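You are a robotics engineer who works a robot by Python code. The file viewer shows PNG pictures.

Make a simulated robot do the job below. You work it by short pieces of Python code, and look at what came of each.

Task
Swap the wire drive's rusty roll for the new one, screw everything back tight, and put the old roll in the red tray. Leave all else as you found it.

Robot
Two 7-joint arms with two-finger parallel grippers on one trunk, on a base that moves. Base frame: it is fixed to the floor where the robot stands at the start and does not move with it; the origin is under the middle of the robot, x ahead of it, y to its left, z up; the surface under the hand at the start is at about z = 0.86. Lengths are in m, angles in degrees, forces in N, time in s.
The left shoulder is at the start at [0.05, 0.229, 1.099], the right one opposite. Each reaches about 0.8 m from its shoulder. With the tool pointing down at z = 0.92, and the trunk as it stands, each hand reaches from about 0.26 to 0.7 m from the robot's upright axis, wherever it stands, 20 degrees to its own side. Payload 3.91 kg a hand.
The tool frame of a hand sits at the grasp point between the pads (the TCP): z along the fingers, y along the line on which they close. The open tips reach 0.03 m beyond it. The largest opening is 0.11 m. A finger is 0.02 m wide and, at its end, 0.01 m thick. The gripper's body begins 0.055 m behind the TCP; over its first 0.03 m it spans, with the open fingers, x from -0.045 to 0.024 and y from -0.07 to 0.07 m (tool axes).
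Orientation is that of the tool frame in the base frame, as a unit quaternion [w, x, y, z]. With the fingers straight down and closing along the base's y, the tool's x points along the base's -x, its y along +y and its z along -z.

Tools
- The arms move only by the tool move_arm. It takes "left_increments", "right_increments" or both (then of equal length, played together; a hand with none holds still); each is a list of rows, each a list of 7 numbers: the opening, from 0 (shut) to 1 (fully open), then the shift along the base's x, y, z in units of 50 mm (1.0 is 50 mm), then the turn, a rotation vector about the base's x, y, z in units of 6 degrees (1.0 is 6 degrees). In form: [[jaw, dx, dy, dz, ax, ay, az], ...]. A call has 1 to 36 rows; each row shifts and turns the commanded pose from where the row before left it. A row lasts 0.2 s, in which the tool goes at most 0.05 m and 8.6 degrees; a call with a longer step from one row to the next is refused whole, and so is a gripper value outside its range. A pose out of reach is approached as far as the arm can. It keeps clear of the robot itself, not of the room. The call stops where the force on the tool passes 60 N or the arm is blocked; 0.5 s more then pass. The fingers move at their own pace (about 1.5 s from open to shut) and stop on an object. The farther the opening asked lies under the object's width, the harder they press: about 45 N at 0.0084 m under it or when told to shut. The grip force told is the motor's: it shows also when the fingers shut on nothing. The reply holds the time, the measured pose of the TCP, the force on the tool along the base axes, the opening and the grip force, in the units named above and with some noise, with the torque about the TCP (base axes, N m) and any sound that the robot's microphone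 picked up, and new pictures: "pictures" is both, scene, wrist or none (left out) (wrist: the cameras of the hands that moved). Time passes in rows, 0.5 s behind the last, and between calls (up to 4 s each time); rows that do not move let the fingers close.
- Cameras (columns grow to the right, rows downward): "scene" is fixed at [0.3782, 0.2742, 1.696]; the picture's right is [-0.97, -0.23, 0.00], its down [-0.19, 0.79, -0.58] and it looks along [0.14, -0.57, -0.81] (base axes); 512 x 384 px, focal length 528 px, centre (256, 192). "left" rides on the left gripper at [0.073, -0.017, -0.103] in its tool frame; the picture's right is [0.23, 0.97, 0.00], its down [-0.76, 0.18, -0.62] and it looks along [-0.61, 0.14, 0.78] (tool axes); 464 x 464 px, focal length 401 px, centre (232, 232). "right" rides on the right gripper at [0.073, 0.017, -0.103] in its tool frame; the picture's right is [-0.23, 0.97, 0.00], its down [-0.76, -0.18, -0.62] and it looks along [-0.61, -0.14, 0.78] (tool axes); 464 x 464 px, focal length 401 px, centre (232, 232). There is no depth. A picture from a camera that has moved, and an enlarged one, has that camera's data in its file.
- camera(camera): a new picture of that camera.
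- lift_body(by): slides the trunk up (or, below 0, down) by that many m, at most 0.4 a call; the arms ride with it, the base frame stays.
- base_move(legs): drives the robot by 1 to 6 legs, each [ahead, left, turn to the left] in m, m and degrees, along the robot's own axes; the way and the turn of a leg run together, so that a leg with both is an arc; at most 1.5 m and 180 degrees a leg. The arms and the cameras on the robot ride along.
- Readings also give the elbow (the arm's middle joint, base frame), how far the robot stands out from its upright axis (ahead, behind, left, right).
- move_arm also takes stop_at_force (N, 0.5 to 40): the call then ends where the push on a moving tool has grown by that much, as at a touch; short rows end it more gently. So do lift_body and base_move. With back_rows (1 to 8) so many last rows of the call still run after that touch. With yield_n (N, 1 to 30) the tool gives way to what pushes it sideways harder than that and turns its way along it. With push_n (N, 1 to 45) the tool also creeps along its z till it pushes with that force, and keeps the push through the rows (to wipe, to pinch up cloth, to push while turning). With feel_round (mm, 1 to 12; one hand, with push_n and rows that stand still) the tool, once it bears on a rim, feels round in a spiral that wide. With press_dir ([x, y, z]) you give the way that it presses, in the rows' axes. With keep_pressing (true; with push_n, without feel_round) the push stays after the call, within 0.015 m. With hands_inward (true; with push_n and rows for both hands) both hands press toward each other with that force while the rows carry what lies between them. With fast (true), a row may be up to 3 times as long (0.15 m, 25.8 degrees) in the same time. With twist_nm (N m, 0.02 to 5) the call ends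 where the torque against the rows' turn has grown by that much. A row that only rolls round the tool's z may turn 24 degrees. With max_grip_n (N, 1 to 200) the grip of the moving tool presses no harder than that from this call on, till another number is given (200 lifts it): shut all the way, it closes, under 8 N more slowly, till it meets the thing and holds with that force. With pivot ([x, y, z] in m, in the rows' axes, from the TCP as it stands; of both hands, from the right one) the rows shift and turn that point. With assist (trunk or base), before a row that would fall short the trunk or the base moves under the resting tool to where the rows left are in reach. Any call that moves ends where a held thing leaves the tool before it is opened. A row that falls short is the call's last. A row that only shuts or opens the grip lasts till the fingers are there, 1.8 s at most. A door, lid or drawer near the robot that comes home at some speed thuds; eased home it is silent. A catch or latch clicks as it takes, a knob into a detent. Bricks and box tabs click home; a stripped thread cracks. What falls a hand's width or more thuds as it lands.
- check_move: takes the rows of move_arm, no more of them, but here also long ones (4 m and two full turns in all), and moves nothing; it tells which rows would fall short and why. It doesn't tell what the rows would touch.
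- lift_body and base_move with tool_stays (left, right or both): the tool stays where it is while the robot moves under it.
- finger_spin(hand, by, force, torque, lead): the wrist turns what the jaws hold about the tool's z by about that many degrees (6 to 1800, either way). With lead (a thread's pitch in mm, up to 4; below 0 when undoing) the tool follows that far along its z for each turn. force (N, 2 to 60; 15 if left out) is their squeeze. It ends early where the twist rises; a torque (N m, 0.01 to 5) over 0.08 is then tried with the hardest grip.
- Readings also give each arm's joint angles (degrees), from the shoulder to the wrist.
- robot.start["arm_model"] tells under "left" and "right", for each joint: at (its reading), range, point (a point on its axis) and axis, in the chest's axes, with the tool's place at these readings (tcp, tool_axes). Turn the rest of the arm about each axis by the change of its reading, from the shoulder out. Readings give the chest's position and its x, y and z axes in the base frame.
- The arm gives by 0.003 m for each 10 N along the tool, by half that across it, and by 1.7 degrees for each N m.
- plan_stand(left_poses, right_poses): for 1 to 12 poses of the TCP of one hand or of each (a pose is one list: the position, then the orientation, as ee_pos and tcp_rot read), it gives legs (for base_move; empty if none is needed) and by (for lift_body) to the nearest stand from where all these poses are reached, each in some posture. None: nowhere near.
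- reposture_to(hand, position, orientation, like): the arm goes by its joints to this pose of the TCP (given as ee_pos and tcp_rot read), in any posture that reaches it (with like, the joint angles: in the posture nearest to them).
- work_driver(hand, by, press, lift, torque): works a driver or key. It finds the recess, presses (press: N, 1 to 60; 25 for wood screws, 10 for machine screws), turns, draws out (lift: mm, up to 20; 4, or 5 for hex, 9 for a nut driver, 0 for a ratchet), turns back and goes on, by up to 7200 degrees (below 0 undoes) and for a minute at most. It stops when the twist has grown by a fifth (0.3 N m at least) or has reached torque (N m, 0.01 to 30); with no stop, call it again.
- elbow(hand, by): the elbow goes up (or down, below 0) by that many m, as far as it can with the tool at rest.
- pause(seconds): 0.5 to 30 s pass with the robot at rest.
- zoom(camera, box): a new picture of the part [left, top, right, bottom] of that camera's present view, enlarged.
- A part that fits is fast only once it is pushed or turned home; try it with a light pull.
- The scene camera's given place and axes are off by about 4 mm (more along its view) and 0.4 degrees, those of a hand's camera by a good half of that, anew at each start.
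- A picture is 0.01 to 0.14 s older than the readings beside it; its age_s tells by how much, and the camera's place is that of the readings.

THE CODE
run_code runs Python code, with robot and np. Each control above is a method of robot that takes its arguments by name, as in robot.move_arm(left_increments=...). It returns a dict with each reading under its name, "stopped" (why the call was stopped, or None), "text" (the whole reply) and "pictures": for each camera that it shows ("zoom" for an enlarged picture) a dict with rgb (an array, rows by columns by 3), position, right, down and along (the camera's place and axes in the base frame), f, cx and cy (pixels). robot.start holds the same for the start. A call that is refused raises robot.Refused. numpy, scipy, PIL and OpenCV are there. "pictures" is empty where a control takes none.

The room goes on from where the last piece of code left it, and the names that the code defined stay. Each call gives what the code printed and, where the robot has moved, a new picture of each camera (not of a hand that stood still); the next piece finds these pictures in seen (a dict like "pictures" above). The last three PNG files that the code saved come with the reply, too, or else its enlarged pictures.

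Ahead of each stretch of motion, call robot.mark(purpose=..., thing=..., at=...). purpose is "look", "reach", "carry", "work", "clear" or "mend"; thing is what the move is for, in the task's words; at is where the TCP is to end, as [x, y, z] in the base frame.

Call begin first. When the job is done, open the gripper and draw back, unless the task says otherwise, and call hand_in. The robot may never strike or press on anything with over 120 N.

Request:
begin()

```text
The code runs in /workdir/runs/start0.
time: 0.0
left_ee_pos: [0.3475, 0.0579, 1.1273]
left_tcp_rot: [0.0, 0.0, 1.0, 0.0]
left_ft_force: [0.3, 0.4, -0.2]
left_wrist_torque: [-0.03, 0.01, 0.02]
left_finger_gap: 0.1101
left_grasp_force: 0.2
left_joint angles: [106.1, 22.3, -66.2, 104.2, -66.3, 114.0, -89.8]
left_elbow: [0.3288, 0.3295, 1.1882]
right_ee_pos: [0.3734, -0.3017, 1.1038]
right_tcp_rot: [0.0, 0.0, 1.0, 0.0]
right_ft_force: [0.2, 0.8, 0.5]
right_wrist_torque: [0.03, 0.0, -0.01]
right_finger_gap: 0.11
right_grasp_force: 0.1
right_joint angles: [-16.9, 127.7, 35.1, 109.5, -51.9, 89.5, -143.4]
right_elbow: [0.1247, -0.4686, 1.2851]
trunk travel left (down, up): [-0.319, 0.184]
robot x, y, heading: [-0.0037, -0.0005, 0.1]
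stands out: [0.421, 0.295, 0.394, 0.542]
chest position: [0.0003, -0.0008, 1.0997]
chest axes: [[1.0, 0.0, 0.0], [0.0, 1.0, 0.0], [0.0, 0.0, 1.0]]
at 0 s; pictures: scene, right, left
```

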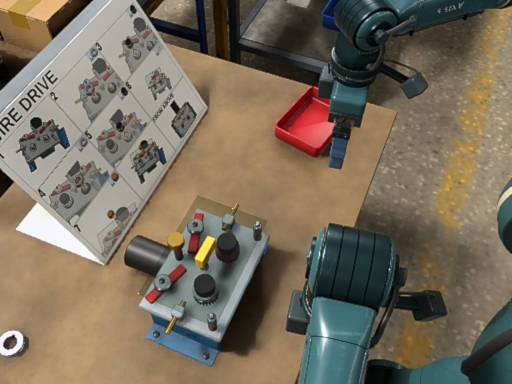

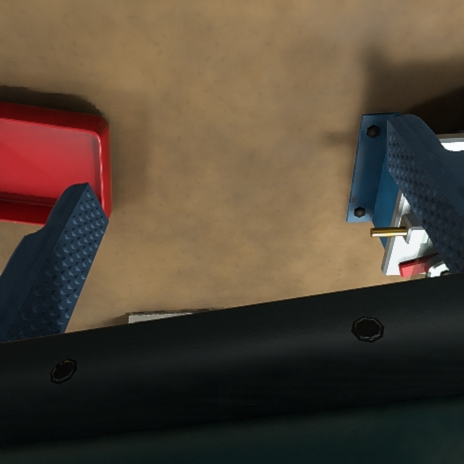

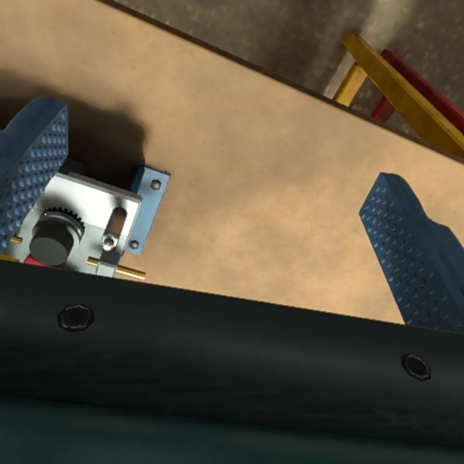

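```python
from PIL import Image
def sv(p,name):
    Image.fromarray(p['rgb']).save(name)
r=robot.zoom(camera='scene',box=[0,0,220,270]); print(r['text']); sv(r['pictures']['zoom'],'a.png'); print(r['pictures']['zoom']['rgb'].shape)
r=robot.zoom(camera='scene',box=[120,190,290,370]); sv(r['pictures']['zoom'],'b.png')
print({k:v for k,v in r['pictures']['zoom'].items() if k!='rgb'})
print(robot.start.keys()); print(robot.start['arm_model'])
```

```text
1.42 times; it has an f, cx and cy of its own
(384, 512, 3)
{'position': array([0.3782, 0.2742, 1.696 ]), 'right': array([-0.9726, -0.2325,  0.    ]), 'down': array([-0.1886,  0.7889, -0.5849]), 'along': array([ 0.136 , -0.5688, -0.8111]), 'f': 1125.4, 'cx': 364.8, 'cy': 4.3, 'age_s': 0.101}
dict_keys(['stopped', 'text', 'time', 'left_ee_pos', 'left_tcp_rot', 'left_ft_force', 'left_wrist_torque', 'left_finger_gap', 'left_grasp_force', 'left_joint angles', 'left_elbow', 'right_ee_pos', 'right_tcp_rot', 'right_ft_force', 'right_wrist_torque', 'right_finger_gap', 'right_grasp_force', 'right_joint angles', 'right_elbow', 'trunk travel left (down, up)', 'robot x, y, heading', 'stands out', 'chest position', 'chest axes', 'pictures', 'arm_model'])
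{'left': {'at': [106.1, 22.29, -66.22, 104.16, -66.3, 113.97, -89.81], 'range': [[-66.0, 170.0], [-23.0, 147.0], [-147.0, 147.0], [2.0, 144.0], [-164.0, 164.0], [-115.0, 115.0], [-172.0, 172.0]], 'point': [[0.05, 0.1646, 0.0], [0.05, 0.229, 0.0], [0.1327, 0.2643, 0.0239], [0.33, 0.3297, 0.0892], [0.3481, 0.2452, 0.1355], [0.3476, 0.0587, 0.2184], [0.3476, 0.0588, 0.1634]], 'axis': [[0.0, -1.0, 0.0], [-0.2773, 0.0, 0.9608], [-0.889, -0.3794, -0.2565], [0.4007, -0.3731, -0.8368], [0.0025, 0.9138, -0.4062], [1.0, -0.0029, -0.0002], [0.0002, -0.0001, 1.0]], 'slides': [False, False, False, False, False, False, False], 'tcp': [0.3475, 0.0588, 0.0284], 'tool_axes': [[-1.0, -0.0004, 0.0002], [-0.0004, 1.0, 0.0001], [-0.0002, 0.0001, -1.0]]}, 'right': {'at': [-16.86, 127.66, 35.07, 109.46, -51.92, 89.53, -143.43], 'range': [[-66.0, 170.0], [-23.0, 147.0], [-147.0, 147.0], [2.0, 144.0], [-164.0, 164.0], [-115.0, 115.0], [-172.0, 172.0]], 'point': [[0.05, -0.1646, 0.0], [0.05, -0.229, 0.0], [0.0665, -0.3026, 0.0544], [0.1232, -0.4674, 0.1852], [0.2099, -0.4229, 0.1968], [0.3738, -0.3016, 0.1951], [0.3739, -0.3016, 0.1401]], 'axis': [[0.0, -1.0, 0.0], [-0.957, 0.0, 0.2901], [0.1772, -0.7917, 0.5847], [-0.3619, 0.5, 0.7868], [0.8039, 0.5948, -0.0082], [-0.5948, 0.8039, -0.0006], [0.0004, -0.0004, -1.0]], 'slides': [False, False, False, False, False, False, False], 'tcp': [0.3739, -0.3016, 0.0051], 'tool_axes': [[-1.0, 0.0012, -0.0004], [0.0012, 1.0, -0.0004], [0.0004, -0.0004, -1.0]]}}
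at 0 s; pictures: a.png, b.png
```

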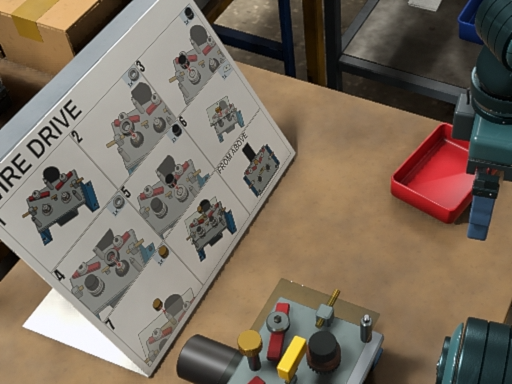

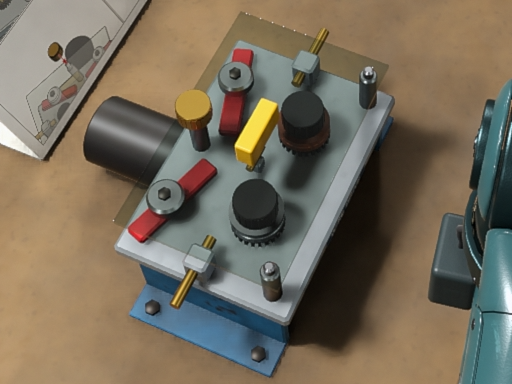

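```python
def zm(cam,box,name):
    r=robot.zoom(camera=cam,box=box); p=r['pictures']['zoom']; sv(p,name); return p
p1=zm('scene',[0,100,100,175],'a.png')
p2=zm('scene',[55,50,155,125],'b.png')
p3=zm('scene',[95,0,195,75],'c.png')
```

```text
at 0 s; pictures: a.png, b.png, c.png
```

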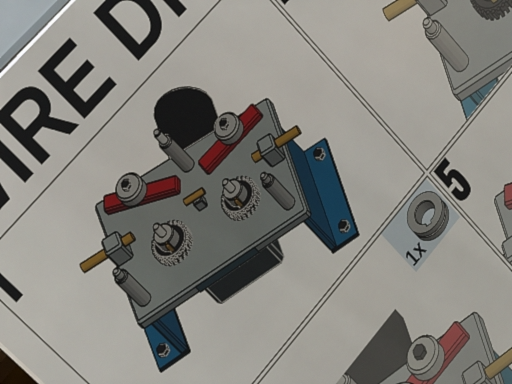

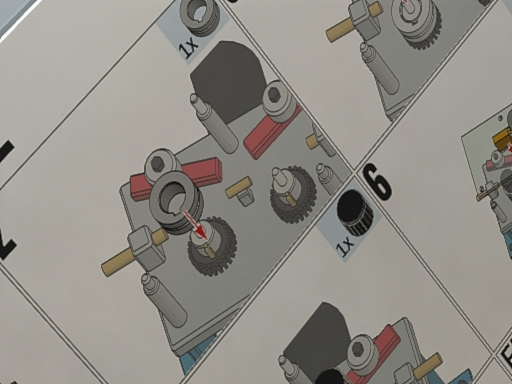

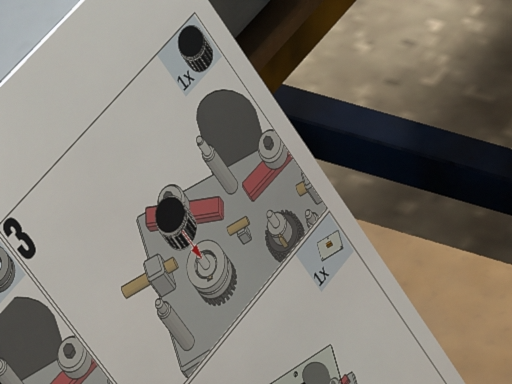

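```python
p4=zm('scene',[30,145,130,220],'a.png')
p5=zm('scene',[75,100,175,175],'b.png')
p6=zm('scene',[115,55,215,130],'c.png')
```

```text
at 0 s; pictures: a.png, b.png, c.png
```

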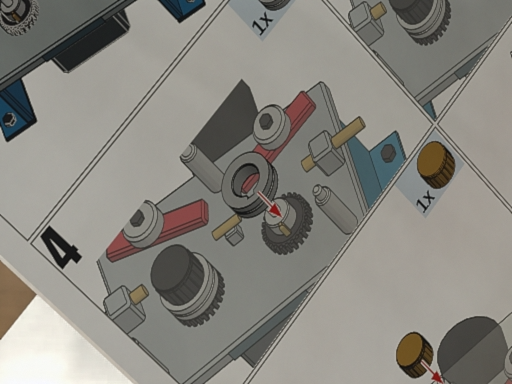

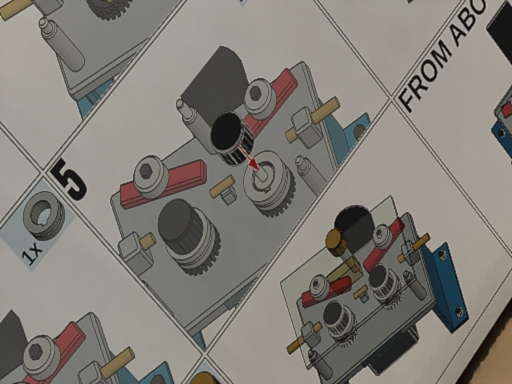

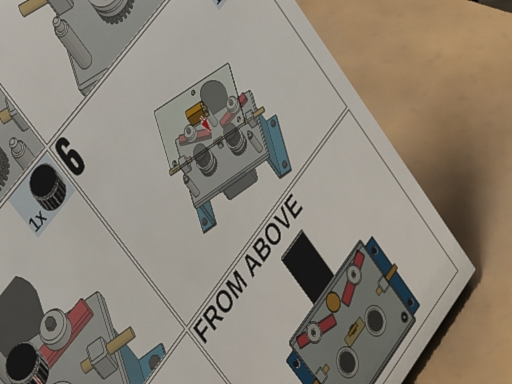

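```python
p7=zm('scene',[70,190,170,265],'a.png')
p8=zm('scene',[100,125,190,193],'b.png')
p9=zm('scene',[140,85,225,149],'c.png')
```

```text
at 0 s; pictures: a.png, b.png, c.png
```

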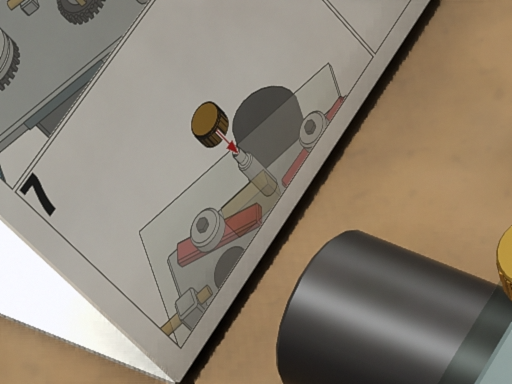

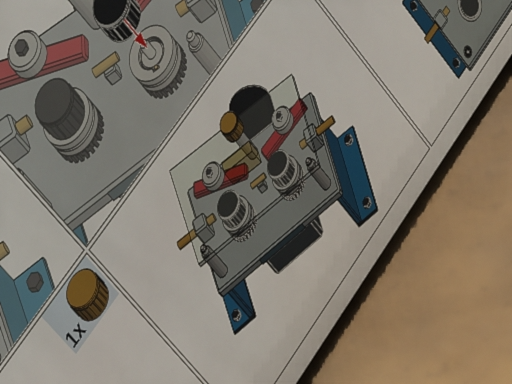

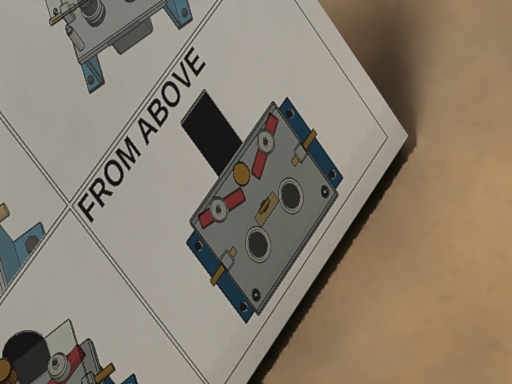

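```python
z1=zm('scene',[185,195,275,263],'a.png')
z2=zm('scene',[145,265,235,333],'b.png')
z3=zm('scene',[0,315,80,375],'c.png')
```

```text
at 0 s; pictures: a.png, b.png, c.png
```

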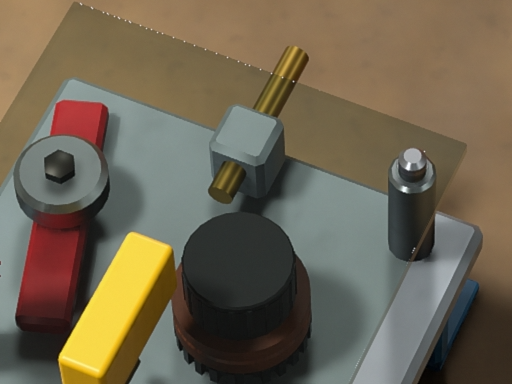

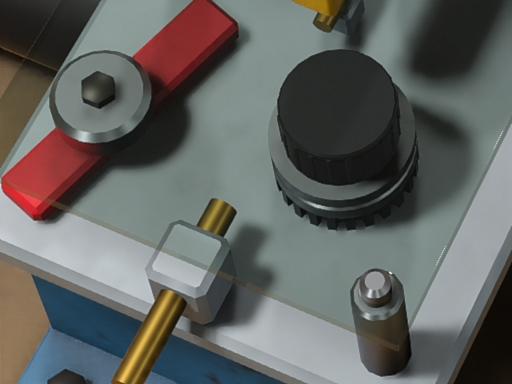

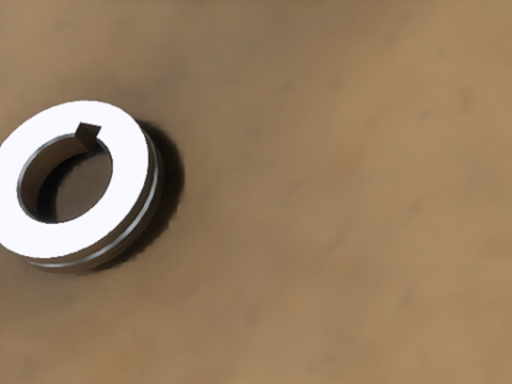

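```python
z4=zm('scene',[160,215,246,280],'a.png')
zl=zm('left',[0,150,180,300],'b.png')
zr=zm('right',[320,100,464,290],'c.png')
for k in ['scene','left','right']:
    print(k,{a:b for a,b in robot.start['pictures'][k].items() if a!='rgb'})
```

```text
scene {'position': array([0.3782, 0.2742, 1.696 ]), 'right': array([-0.9726, -0.2325,  0.    ]), 'down': array([-0.1886,  0.7889, -0.5849]), 'along': array([ 0.136 , -0.5688, -0.8111]), 'f': 527.5, 'cx': 256.0, 'cy': 192.0, 'age_s': 0.101}
left {'position': array([0.2757, 0.0409, 1.2308]), 'right': array([-2.277e-01,  9.738e-01,  7.000e-04]), 'down': array([0.7622, 0.1777, 0.6226]), 'along': array([ 0.6061,  0.1423, -0.7826]), 'f': 401.1, 'cx': 232.0, 'cy': 232.0, 'age_s': 0.098}
right {'position': array([ 0.3013, -0.2842,  1.2062]), 'right': array([2.288e-01, 9.735e-01, 8.000e-04]), 'down': array([ 0.7616, -0.1795,  0.6227]), 'along': array([ 0.6063, -0.1418, -0.7825]), 'f': 401.1, 'cx': 232.0, 'cy': 232.0, 'age_s': 0.113}
at 0 s; pictures: a.png, b.png, c.png
```

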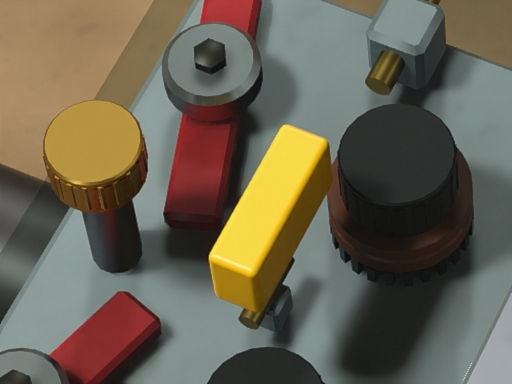

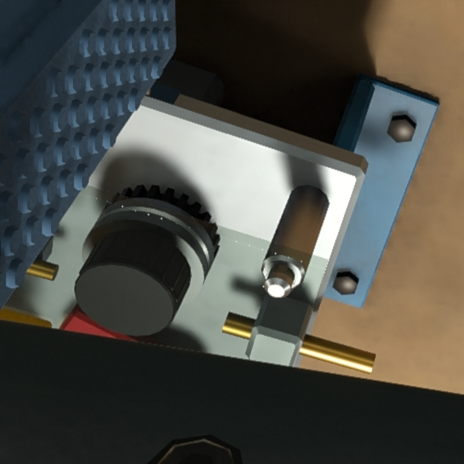

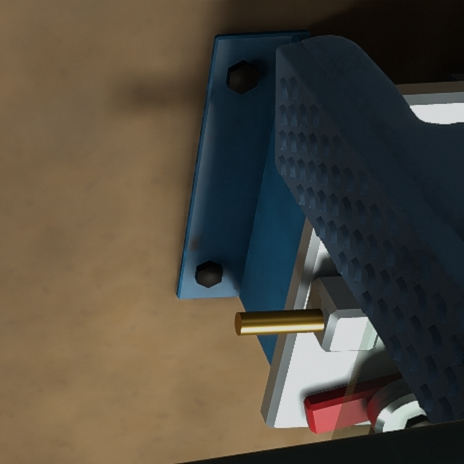

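```python
np.set_printoptions(precision=4,suppress=True)
def ray(p,u,v):
    d=p['along']+p['right']*(u-p['cx'])/p['f']+p['down']*(v-p['cy'])/p['f']
    return np.array(p['position']),d/np.linalg.norm(d)
def atz(p,u,v,z):
    o,d=ray(p,u,v); return o+d*(z-o[2])/d[2]
def tri(*obs):
    A=np.zeros((3,3));b=np.zeros(3);rs=[ray(*o) for o in obs]
    for o,d in rs:
        M=np.eye(3)-np.outer(d,d);A+=M;b+=M@o
    x=np.linalg.solve(A,b)
    return x,[round(float(np.linalg.norm(np.cross(x-o,d))),4) for o,d in rs]
def proj(p,X):
    q=np.asarray(X)-p['position']; z=q@p['along']
    return np.stack([p['cx']+p['f']*(q@p['right'])/z,p['cy']+p['f']*(q@p['down'])/z],-1)
z5=zm('scene',[140,305,226,370],'a.png')
print('pinL',tri((z2,374,281),(zl,277,290)))
print('capL',tri((z2,337,102),(zl,127,296)))
print('tubeL inner',tri((z2,223,206),(zl,226,323)))
print('tubeR outer',tri((z1,296,54),(zr,238,324)))
S=robot.start['pictures']['scene']
for n,(u,v) in dict(corner=(396,111),roll=(12,345),t1=(276,128),t2=(316,151),t3=(311,87),p1=(105,264),p2=(208,109),p3=(16,229),e=(300,380),e2=(355,222)).items():
    print(n,atz(S,u,v,0.86))
```

```text
pinL (array([ 0.5128, -0.0077,  0.9741]), [0.0033, 0.0033])
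capL (array([ 0.5387, -0.0597,  0.9619]), [0.0037, 0.0037])
tubeL inner (array([ 0.5649, -0.0322,  0.9407]), [0.0037, 0.0037])
tubeR outer (array([ 0.5298, -0.2186,  0.9459]), [0.0004, 0.0004])
corner [ 0.2702 -0.597   0.86  ]
roll [0.831  0.0761 0.86  ]
t1 [ 0.516  -0.4863  0.86  ]
t2 [ 0.4219 -0.4427  0.86  ]
t3 [ 0.465  -0.6285  0.86  ]
p1 [ 0.7429 -0.096   0.86  ]
p2 [ 0.6737 -0.5068  0.86  ]
p3 [ 0.9328 -0.1258  0.86  ]
e [0.3681 0.0224 0.86  ]
e2 [ 0.3215 -0.2877  0.86  ]
at 0 s; pictures: a.png
```

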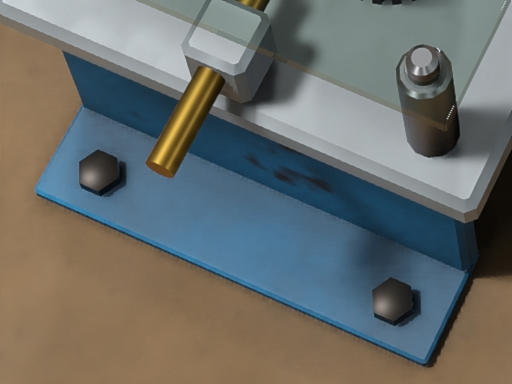

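```python
print('pinL',atz(z2,374,281,0.974),'pinR',atz(z1,412,157,0.974))
a=atz(z2,374,281,0.974)-atz(z1,412,157,0.974); print(np.linalg.norm(a),np.degrees(np.arctan2(-a[0],a[1])))
print('capL',atz(z2,337,102,0.962),'capR',atz(z1,238,261,0.962), 'dia',np.linalg.norm(atz(z1,182,261,0.962)-atz(z1,294,261,0.962)))
print('roll dia',np.linalg.norm(atz(z1,172,300,0.945)-atz(z1,311,300,0.945)))
print('nut',atz(z4,93,141,0.985),'dia',np.linalg.norm(atz(z4,44,141,0.985)-atz(z4,143,141,0.985)))
for uv in [(285,124),(329,139),(252,279),(209,260)]: print('handle',atz(z4,*uv,0.995))
print('guard',atz(z1,75,3,0.97),atz(z1,467,145,0.97),atz(z2,398,350,0.97))
print('new roll',atz(z3,66,178,0.872), np.linalg.norm(atz(z3,92,100,0.872)-atz(z3,40,258,0.872)), 'key',atz(z3,90,124,0.872))
print('bolts',tri((z5,392,298),(zl,402,129)),tri((z5,99,169),(zl,345,284)))
print(robot.plan_stand(left_poses=[[0.825,0.08,0.892,0,0,1,0]])['text'])
print(robot.plan_stand(left_poses=[[0.825,0.08,0.892,0,0,1,0],[0.825,0.08,0.96,0,0,1,0],[0.525,-0.13,0.96,0,0,1,0],[0.55,-0.1,1.08,0,0,1,0],[0.55,0.2,0.9,0,0,1,0]],right_poses=[[0.6,-0.1,1.0,0,0,1,0],[0.6,-0.1,1.08,0,0,1,0],[0.44,-0.53,0.9,0,0,1,0],[0.48,-0.33,0.89,0,0,1,0]])['text'])
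print(robot.check_move(left_increments=[[0.6,(0.825-0.3475)/.05,(0.08-0.058)/.05,(0.892-1.127)/.05,0,0,0]])['text'])
```

```text
pinL [ 0.5118 -0.0043  0.974 ] pinR [ 0.4824 -0.1729  0.974 ]
0.17120342462881252 -9.887784164274795
capL [ 0.5381 -0.0556  0.962 ] capR [ 0.5242 -0.1348  0.962 ] dia 0.03187937631245728
roll dia 0.04012597992235976
nut [ 0.5988 -0.1074  0.985 ] dia 0.026170208415283485
handle [ 0.5485 -0.1186  0.995 ]
handle [ 0.5361 -0.1169  0.995 ]
handle [ 0.5437 -0.0729  0.995 ]
handle [ 0.5559 -0.0755  0.995 ]
guard [ 0.5936 -0.205   0.97  ] [ 0.4685 -0.1831  0.97  ] [0.5014 0.0105 0.97  ]
new roll [0.8289 0.0763 0.872 ] 0.04033325923706174 key [0.8299 0.0622 0.872 ]
bolts (array([0.5238, 0.0145, 0.8498]), [0.002, 0.002]) (array([ 0.6132, -0.001 ,  0.8543]), [0.0029, 0.0029])
legs: [[0.225, 0.0, 0.0], [0.0, 0.0, -15.0]]
by: 0.0
legs: [[0.225, 0.075, 0.0], [0.0, 0.0, -15.0]]
by: 0.0
left hand would fall short: row 1 (row 1: the arm is stretched; short by 0.211 m and 0.0 degrees; no clear posture reaches the last pose from here; it does with the base 0.3 m ahead and 0.0 to the left; with assist the robot looks for a place from which the rows are in reach)
at 0 s; pictures: scene
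```

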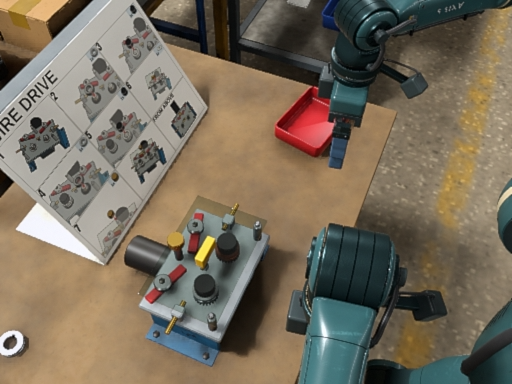

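```python
zm('scene',[280,180,512,384],'a.png')
zl2=zm('left',[232,0,464,232],'b.png')
zt=zm('scene',[260,70,420,190],'c.png')
for uv in [(375,362),(400,372),(470,360),(500,315),(500,195)]:
    print(uv,[atz(S,*uv,z) for z in (0,0.3,0.6,0.86,1.1)])
L0=robot.start['pictures']['left']
for uv in [(100,0),(464,163)]: print(atz(L0,*uv,0.85))
for uv in [(348,38),(460,140),(340,100),(387,52)]: print(uv,[atz(L0,*uv,z) for z in (0,0.3,0.6)])
```

```text
(375, 362) [array([ 0.1336, -0.3485,  0.    ]), array([ 0.1768, -0.2383,  0.3   ]), array([ 0.2201, -0.1282,  0.6   ]), array([ 0.2576, -0.0327,  0.86  ]), array([0.2922, 0.0554, 1.1   ])]
(400, 372) [array([ 0.0529, -0.3351,  0.    ]), array([ 0.1104, -0.2273,  0.3   ]), array([ 0.168 , -0.1195,  0.6   ]), array([ 0.2178, -0.0261,  0.86  ]), array([0.2639, 0.0601, 1.1   ])]
(470, 360) [array([-0.1636, -0.4262,  0.    ]), array([-0.0678, -0.3023,  0.3   ]), array([ 0.0281, -0.1784,  0.6   ]), array([ 0.1111, -0.071 ,  0.86  ]), array([0.1878, 0.0281, 1.1   ])]
(500, 315) [array([-0.2624, -0.6072,  0.    ]), array([-0.1491, -0.4513,  0.3   ]), array([-0.0358, -0.2954,  0.6   ]), array([ 0.0624, -0.1603,  0.86  ]), array([ 0.1531, -0.0355,  1.1   ])]
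(500, 195) [array([-0.2777, -1.1249,  0.    ]), array([-0.1617, -0.8774,  0.3   ]), array([-0.0456, -0.6299,  0.6   ]), array([ 0.0549, -0.4155,  0.86  ]), array([ 0.1477, -0.2175,  1.1   ])]
[ 0.3557 -0.0527  0.85  ]
[0.4227 0.3299 0.85  ]
(348, 38) [array([0.4706, 0.4248, 0.    ]), array([0.4231, 0.3312, 0.3   ]), array([0.3756, 0.2377, 0.6   ])]
(460, 140) [array([0.6773, 0.9125, 0.    ]), array([0.5794, 0.7001, 0.3   ]), array([0.4815, 0.4876, 0.6   ])]
(340, 100) [array([0.6421, 0.4723, 0.    ]), array([0.5528, 0.3671, 0.3   ]), array([0.4635, 0.262 , 0.6   ])]
(387, 52) [array([0.4798, 0.5497, 0.    ]), array([0.43  , 0.4256, 0.3   ]), array([0.3803, 0.3016, 0.6   ])]
at 0 s; pictures: a.png, b.png, c.png
```

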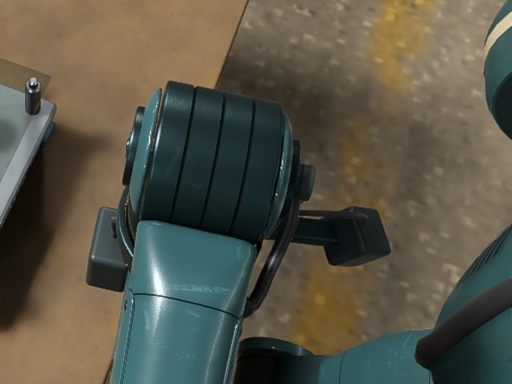

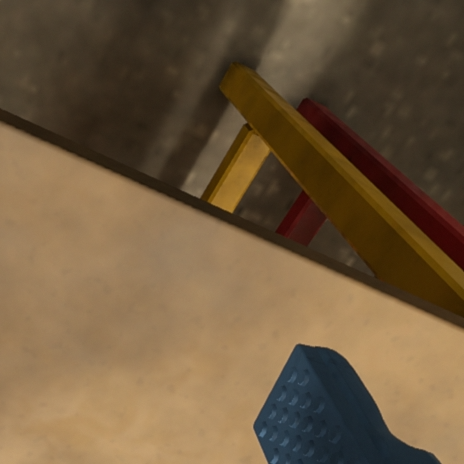

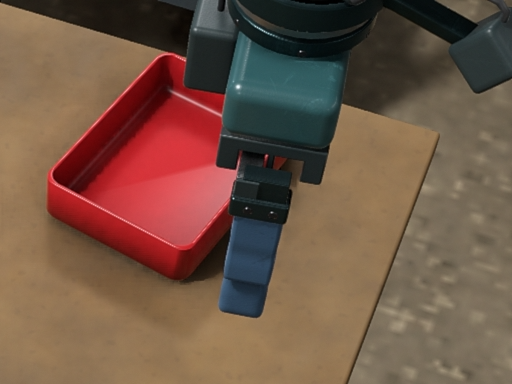

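```python
from scipy.spatial.transform import Rotation as Rot
from scipy.optimize import least_squares
def Rz(a): return Rot.from_euler('z',a,degrees=True).as_matrix()
RD=np.diag([-1.,1,-1])
def quat(R):
    q=Rot.from_matrix(R).as_quat(); return [q[3],q[0],q[1],q[2]]
def Rq(q): return Rot.from_quat([q[1],q[2],q[3],q[0]]).as_matrix()
# how far does the trunk stand out at table height? (nothing moves)
for x in (0.30,0.26,0.22,0.18,0.14):
    r=robot.check_move(left_increments=[[0.3,0,-0.058/.05,(0.85-1.127)/.05,0,0,15],[0.3,(x-0.3475)/.05,0,0,0,0,0]])
    print(x,r['text'])
for bx,by,h in [(0.135,0.0,-25),(0.15,0,-25),(0.14,0.02,-28),(0.16,0,-20)]:
    B=np.array([bx,by,0]);sl=B+Rz(h)@[0.05,0.229,1.099];sr=B+Rz(h)@[0.05,-0.229,1.099]
    w=np.array([0,0,0.19])
    print(bx,by,h,'edge dist',0.36-B[:2]@[0.985,-0.174],'L roll',np.linalg.norm(np.array([0.836,0.073,0.885])+w-sl),np.linalg.norm(np.array([0.836,0.073,0.97])+w-sl),'R cap',np.linalg.norm(np.array([0.524,-0.135,1.05])+w-sr),'R tray',np.linalg.norm(np.array([0.44,-0.52,0.9])+w-sr))
```

```text
0.3 every row is in reach
0.26 every row is in reach
0.22 every row is in reach
0.18 left hand would fall short: row 2 (row 2: the arm would meet the robot's body; short by 0.006 m and 0.0 degrees; the last pose is in reach with the trunk moved by 0.05 m; with assist the robot looks for a place from which the rows are in reach)
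0.14 left hand would fall short: row 2 (row 2: the arm would meet the robot's body; short by 0.047 m and 0.0 degrees; no clear posture reaches the last pose from here; it does with the base -0.071 m ahead and 0.071 to the left; with assist the robot looks for a place from which the rows are in reach)
0.135 0.0 -25 edge dist 0.22702499999999998 L roll 0.5708007261818341 0.5735490118635974 R cap 0.47187369584089484 R tray 0.46045384709737797
0.15 0 -25 edge dist 0.21225 L roll 0.5561216756685741 0.5589421420401424 R cap 0.45790376614409023 R tray 0.4489418888109818
0.14 0.02 -28 edge dist 0.22557999999999997 L roll 0.5591885780526936 0.5619936528330132 R cap 0.4743495085738583 R tray 0.4805381378045926
0.16 0 -20 edge dist 0.2024 L roll 0.5652306345758519 0.568005871680056 R cap 0.43085796274342275 R tray 0.42401536266834905
at 0 s; pictures: scene
```

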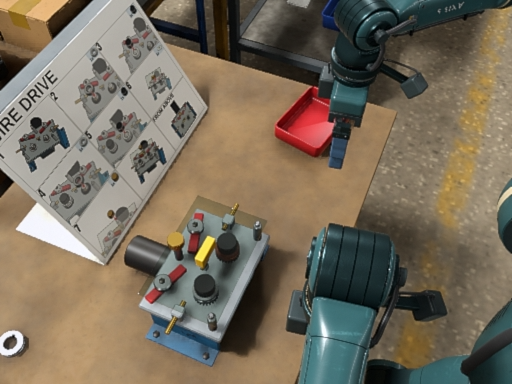

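```python
robot.mark(purpose='reach',thing="wire drive's brass thumb nut",at=[0.499,-0.093,1.127])
r=robot.base_move(legs=[[0.157,0.053,-27]]); print(r['text'])
```

```text
time: 1.9
left_ee_pos: [0.4989, -0.094, 1.1268]
left_tcp_rot: [0.0, 0.236, 0.972, 0.0]
left_ft_force: [-0.1, 0.2, -0.2]
left_wrist_torque: [0.04, 0.0, 0.04]
left_finger_gap: 0.1101
left_grasp_force: 0.0
left_joint angles: [106.1, 22.3, -66.2, 104.2, -66.3, 114.0, -89.8]
left_elbow: [0.6111, 0.1585, 1.1884]
right_ee_pos: [0.358, -0.4261, 1.1042]
right_tcp_rot: [0.0, 0.237, 0.971, 0.0]
right_ft_force: [0.3, 0.8, 0.1]
right_wrist_torque: [0.02, -0.01, -0.01]
right_finger_gap: 0.11
right_grasp_force: 0.0
right_joint angles: [-16.9, 127.6, 35.1, 109.5, -51.9, 89.5, -143.4]
right_elbow: [0.057, -0.4598, 1.2836]
trunk travel left (down, up): [-0.319, 0.184]
robot x, y, heading: [0.1614, 0.0145, -27.3]
stands out: [0.421, 0.295, 0.394, 0.542]
chest position: [0.1629, 0.0149, 1.0994]
chest axes: [[0.8885, -0.4589, 0.0001], [0.4589, 0.8885, 0.0], [-0.0001, 0.0001, 1.0]]
at 2 s; pictures: scene, right, left
```

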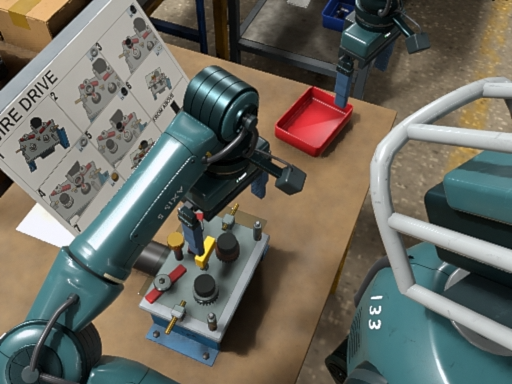

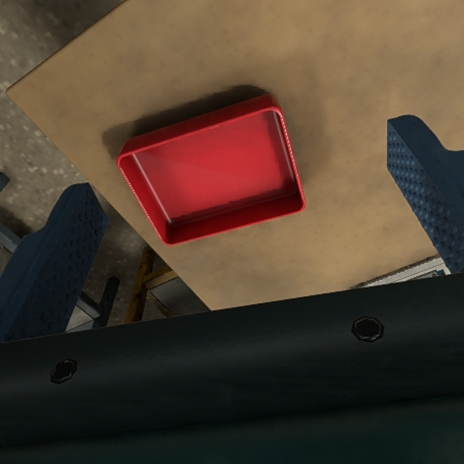

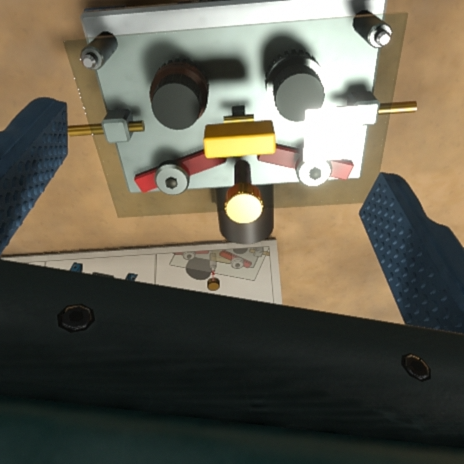

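```python
st1=r; L1=seen['left']; R1=seen['right']; S1=seen['scene']
print({a:b for a,b in L1.items() if a!='rgb'})
l1a=zm('left',[185,110,301,226],'a.png')
l1b=zm('left',[60,10,220,170],'b.png')
l1c=zm('left',[260,0,420,160],'c.png')
```

```text
{'position': array([ 0.4259, -0.074 ,  1.2314]), 'right': array([0.2445, 0.9697, 0.0015]), 'down': array([ 0.7571, -0.1918,  0.6245]), 'along': array([ 0.6058, -0.1516, -0.781 ]), 'f': 401.1, 'cx': 232.0, 'cy': 232.0, 'age_s': 0.109}
at 2 s; pictures: a.png, b.png, c.png
```

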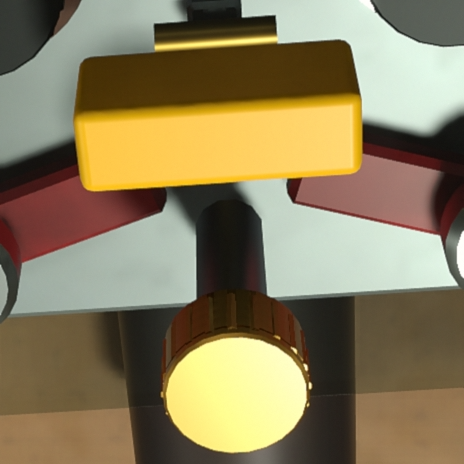

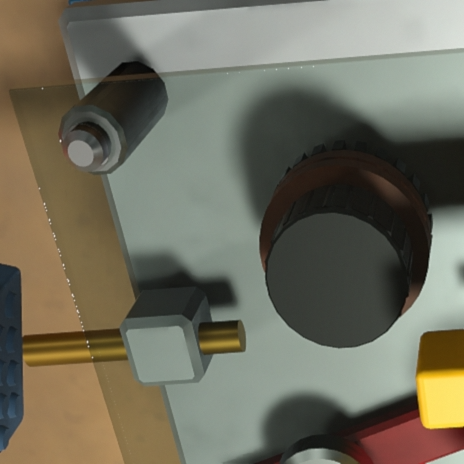

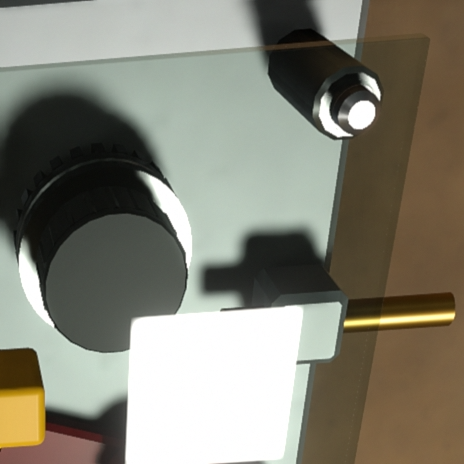

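```python
for p in (l1a,l1b,l1c): print(p['position'],p['along'],p['f'],p['cx'],p['cy'])
print('pinL',tri((l1c,361,115),(zl,277,290)),tri((l1c,361,115),(z2,374,281)))
print('capL',tri((l1c,117,283),(zl,127,296)))
print('pinR',tri((l1b,80,153),(z1,412,157)))
print('nut',tri((l1a,236,393),(z4,93,141)))
fl_open_a=zm('left',[0,85,116,201],'a.png')
fl_open_b=zm('left',[340,160,456,276],'b.png')
```

```text
[ 0.4259 -0.074   1.2314] [ 0.6058 -0.1516 -0.781 ] 1604.2 188.0 488.0
[ 0.4259 -0.074   1.2314] [ 0.6058 -0.1516 -0.781 ] 1163.1 498.8 643.8
[ 0.4259 -0.074   1.2314] [ 0.6058 -0.1516 -0.781 ] 1163.1 -81.2 672.8
pinL (array([ 0.4995, -0.0065,  0.9917]), [0.0013, 0.0013]) (array([ 0.5079, -0.0018,  0.9781]), [0.0032, 0.0032])
capL (array([ 0.5248, -0.0556,  0.9795]), [0.0018, 0.0018])
pinR (array([ 0.4836, -0.1905,  0.9438]), [0.0032, 0.0032])
nut (array([ 0.5991, -0.1081,  0.9827]), [0.0005, 0.0005])
at 2 s; pictures: a.png, b.png
```

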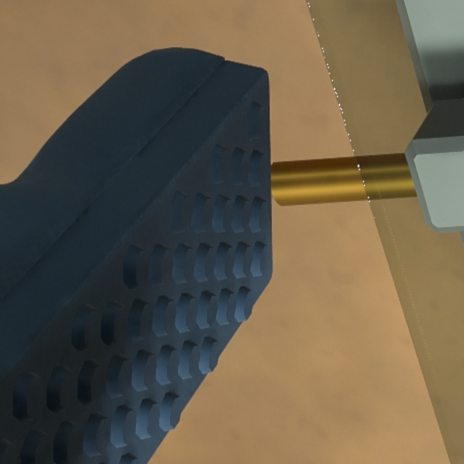

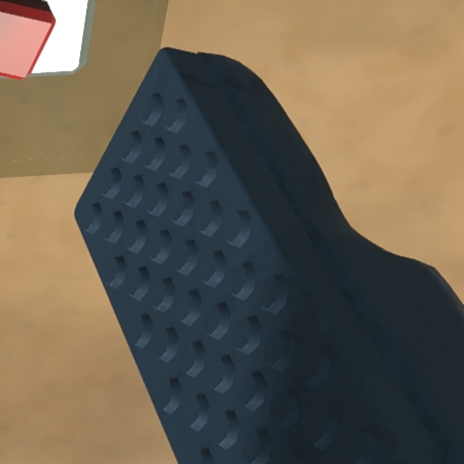

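```python
print(repr(st1['left_ee_pos']),repr(st1['left_tcp_rot']),st1['left_finger_gap'])
def camR(p): return np.stack([p['right'],p['down'],p['along']],1)
for st,p,h in [(robot.start,L0,'left'),(st1,L1,'left'),(robot.start,robot.start['pictures']['right'],'right'),(st1,R1,'right')]:
    Rt=Rq(st[h+'_tcp_rot']); print(Rt.T@(p['position']-np.array(st[h+'_ee_pos'])),'\n',(Rt.T@camR(p)).T)
def nomR(s):
    a=np.array([-0.6062,0.1420*s,0.7825]);a/=np.linalg.norm(a)
    r_=np.array([0.142*s,0.6062,0]);r_/=np.linalg.norm(r_)
    return np.stack([r_,np.cross(a,r_),a],1)
NOM={'left':(np.array([0.073,-0.017,-0.103]),nomR(1)),'right':(np.array([0.073,0.017,-0.103]),nomR(-1))}
def toolpic(p,h):
    t,R=NOM[h]; return dict(position=t,right=R[:,0],down=R[:,1],along=R[:,2],f=p['f'],cx=p['cx'],cy=p['cy'],rgb=p['rgb'])
def aty(p,u,v,y):
    o,d=ray(p,u,v); return o+d*(y-o[1])/d[1]
for p,uv,y in [(fl_open_a,(269,69),-.055),(fl_open_a,(273,276),-.055),(fl_open_b,(162,46),.055),(fl_open_b,(74,213),.055)]:
    print(aty(toolpic(p,'left'),*uv,y))
```

```text
[0.4989, -0.094, 1.1268] [0.0, 0.236, 0.972, 0.0] 0.1101
[ 0.0718 -0.017  -0.1035] 
 [[ 0.2277  0.9738 -0.0007]
 [-0.7622  0.1777 -0.6226]
 [-0.6061  0.1423  0.7826]]
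[ 0.074  -0.0157 -0.1046] 
 [[ 0.2274  0.9739 -0.0015]
 [-0.7608  0.1767 -0.6245]
 [-0.6079  0.1431  0.781 ]]
[ 0.0721  0.0175 -0.1024] 
 [[-0.2288  0.9735 -0.0008]
 [-0.7616 -0.1795 -0.6227]
 [-0.6063 -0.1418  0.7825]]
[ 0.0754  0.0178 -0.1033] 
 [[-0.2259  0.9742  0.001 ]
 [-0.7618 -0.176  -0.6235]
 [-0.6072 -0.1416  0.7818]]
[ 0.0184 -0.055   0.0154]
[ 0.0008 -0.055   0.0153]
[0.0114 0.055  0.0297]
[-0.0085  0.055   0.0296]
at 2 s; pictures: none, as the robot has not moved
```

```python
for i in range(3):
    r=robot.camera(camera='left'); print(list(r.keys()),r['text'],r['pictures']['left']['position'],r['pictures']['left']['along'])
```

```text
['stopped', 'text', 'taken', 'pictures'] taken [ 0.4259 -0.074   1.2314] [ 0.6058 -0.1516 -0.781 ]
['stopped', 'text', 'taken', 'pictures'] taken [ 0.4259 -0.074   1.2314] [ 0.6058 -0.1516 -0.781 ]
['stopped', 'text', 'taken', 'pictures'] taken [ 0.4259 -0.074   1.2314] [ 0.6058 -0.1516 -0.781 ]
at 2 s; pictures: none, as the robot has not moved
```

```python
ST={'last':st1}
def upd(r):
    if 'left_ee_pos' in r: ST['last']=r
    return r
def pos(h): return np.array(ST['last'][h+'_ee_pos'],float)
def rot(h): return Rq(ST['last'][h+'_tcp_rot'])
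def yaw(h):
    M=rot(h)@RD.T; return np.degrees(np.arctan2(M[1,0],M[0,0]))
def show(r,hs=('left',)):
    print('t',r.get('time'),'stopped:',r['stopped'])
    for h in hs:
        print(h,r[h+'_ee_pos'],'yaw %.1f'%yaw(h),'z',rot(h)[:,2],'F',r[h+'_ft_force'],'T',r[h+'_wrist_torque'],'gap',r[h+'_finger_gap'],'grip',r[h+'_grasp_force'],'J',r[h+'_joint angles'])
    known=('left_','right_','time','trunk','robot x','stands','chest')
    for l in r['text'].split('\n'):
        if not l.startswith(known) or 'mean' in l: print('   |',l)
CMD={h:dict(p=pos(h),yaw=yaw(h),jaw=1.0) for h in ('left','right')}
def path(p0,y0,j0,way,n=None,vmax=0.04,wmax=7.5,blend=0.03):
    """way: list of (pos,yaw,gap); smooth rows through them, eased at both ends"""
    P=[np.r_[p0,y0,j0]]
    for p,y,g in way:
        P.append(np.r_[P[-1][:3] if p is None else p,P[-1][3] if y is None else y,P[-1][4] if g is None else g/0.11])
    P=np.array(P)
    ln=lambda a,b:max(np.linalg.norm((b-a)[:3])/vmax,abs(b[3]-a[3])/wmax,1e-6)
    Q=[P[0]]
    for i in range(1,len(P)-1):
        a,b,c=P[i-1],P[i],P[i+1]
        fa=min(0.45,blend/max(np.linalg.norm((b-a)[:3]),1e-6));fc=min(0.45,blend/max(np.linalg.norm((c-b)[:3]),1e-6))
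        A=b+(a-b)*fa;C=b+(c-b)*fc
        for t in np.linspace(0,1,9): Q.append((1-t)**2*A+2*t*(1-t)*b+t*t*C)
    Q.append(P[-1]);Q=np.array(Q)
    s=np.r_[0,np.cumsum([ln(Q[i],Q[i+1]) for i in range(len(Q)-1)])]
    if n is None: n=max(2,int(np.ceil(s[-1]+1.5)))
    w=np.ones(n)
    if n>=4: w[0]=w[-1]=0.45;w[1]=w[-2]=0.85
    elif n==3: w[0]=w[-1]=0.6
    u=np.r_[0,np.cumsum(w)]/w.sum()*s[-1]
    X=np.stack([np.interp(u,s,Q[:,k]) for k in range(5)],1)
    D=np.diff(X,axis=0)
    return [[float(np.clip(X[i+1,4],0,1)),*map(float,D[i,:3]/0.05),0.,0.,float(D[i,3]/6)] for i in range(n)],P[-1]
def go(left=None,right=None,check=False,still=0,n=None,vmax=0.04,blend=0.03,wmax=7.5,**kw):
    W={h:w for h,w in (('left',left),('right',right)) if w is not None}
    mk=lambda h,n:path(CMD[h]['p'],CMD[h]['yaw'],CMD[h]['jaw'],W[h],n=n,vmax=vmax,blend=blend,wmax=wmax)
    if n is None: n=max(len(mk(h,None)[0]) for h in W)
    A={};E={}
    for h in W:
        rows,E[h]=mk(h,n); rows+= [[rows[-1][0],0,0,0,0,0,0]]*still; A[h+'_increments']=rows
    if check:
        print(n,robot.check_move(**A)['text']); return
    r=upd(robot.move_arm(**A,**kw))
    for h in W:
        CMD[h]=dict(p=E[h][:3].copy(),yaw=E[h][3],jaw=E[h][4])
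        if r['stopped'] or 'push_n' in kw or 'yield_n' in kw: sync(h)
    show(r,W.keys()); return r
def sync(h):
    y=yaw(h); y+=360*round((CMD[h]['yaw']-y)/360)
    CMD[h].update(p=pos(h),yaw=y)
def tcp_from(p,h):
    t,R=NOM[h]; U,_,V=np.linalg.svd(camR(p)@R.T); Rt=U@V
    return p['position']-Rt@t,Rt
print(tcp_from(L1,'left'),tcp_from(L0,'left'))
robot.mark(purpose='reach',thing="brass thumb nut of the guard",at=[0.597,-0.107,1.05])
r=go(left=[([0.597,-0.107,1.05],-10,0.044)])
```

```text
(array([ 0.4988, -0.0923,  1.1286]), array([[-0.8883,  0.4592,  0.0027],
       [ 0.4592,  0.8883,  0.0008],
       [-0.002 ,  0.002 , -1.    ]])) (array([0.3487, 0.0579, 1.1278]), array([[-1.    ,  0.0004, -0.0003],
       [ 0.0004,  1.    ,  0.0007],
       [ 0.0003,  0.0007, -1.    ]]))
t 3.4 stopped: None
left [0.5983, -0.1074, 1.0489] yaw -10.1 z [-0.0058  0.0025 -1.    ] F [0.5, 0.3, 0.8] T [0.05, 0.01, 0.01] gap 0.0436 grip 0.0 J [107.8, 28.7, -87.5, 95.7, -73.0, 99.4, -94.0]
   | left joints allow a turn about the tool's z of: [80.0, -290.0]
at 3 s; pictures: scene, left
```

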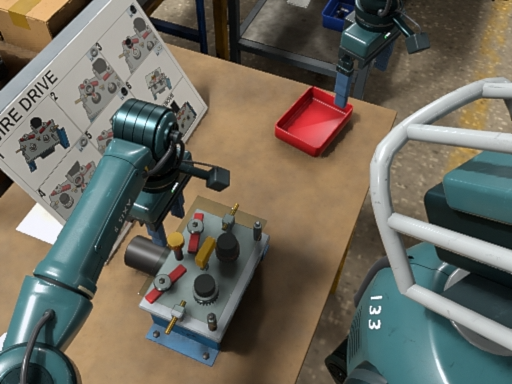

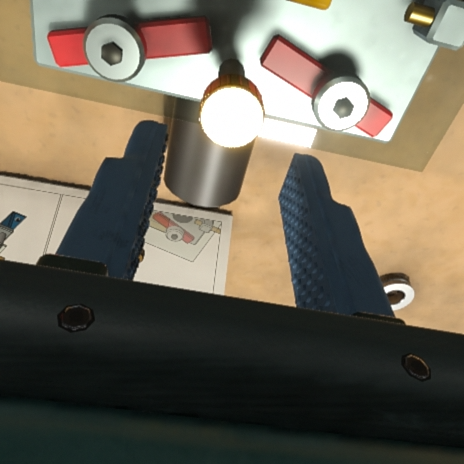

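```python
st2=r;L2=seen['left'];S2=seen['scene']
print(tcp_from(L2,'left'))
l2a=zm('left',[174,55,290,171],'a.png')
fl_44_a=zm('left',[90,110,206,226],'b.png')
fl_44_b=zm('left',[260,140,376,256],'c.png')
```

```text
(array([ 0.5995, -0.1068,  1.0512]), array([[-0.9845,  0.1752, -0.0029],
       [ 0.1752,  0.9845,  0.0015],
       [ 0.0032,  0.001 , -1.    ]]))
at 3 s; pictures: a.png, b.png, c.png
```

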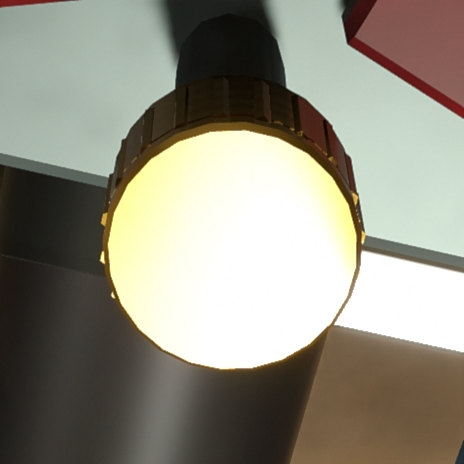

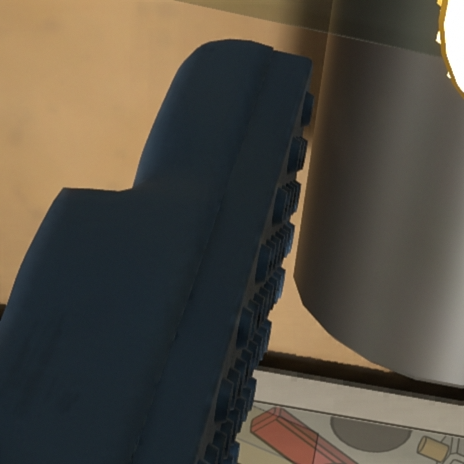

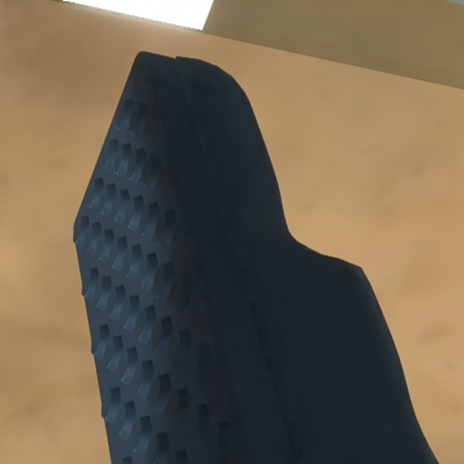

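```python
l2b=zm('left',[20,0,174,154],'a.png')
l2c=zm('left',[290,40,444,194],'b.png')
s2a=zm('scene',[125,195,211,260],'c.png')
```

```text
at 3 s; pictures: a.png, b.png, c.png
```

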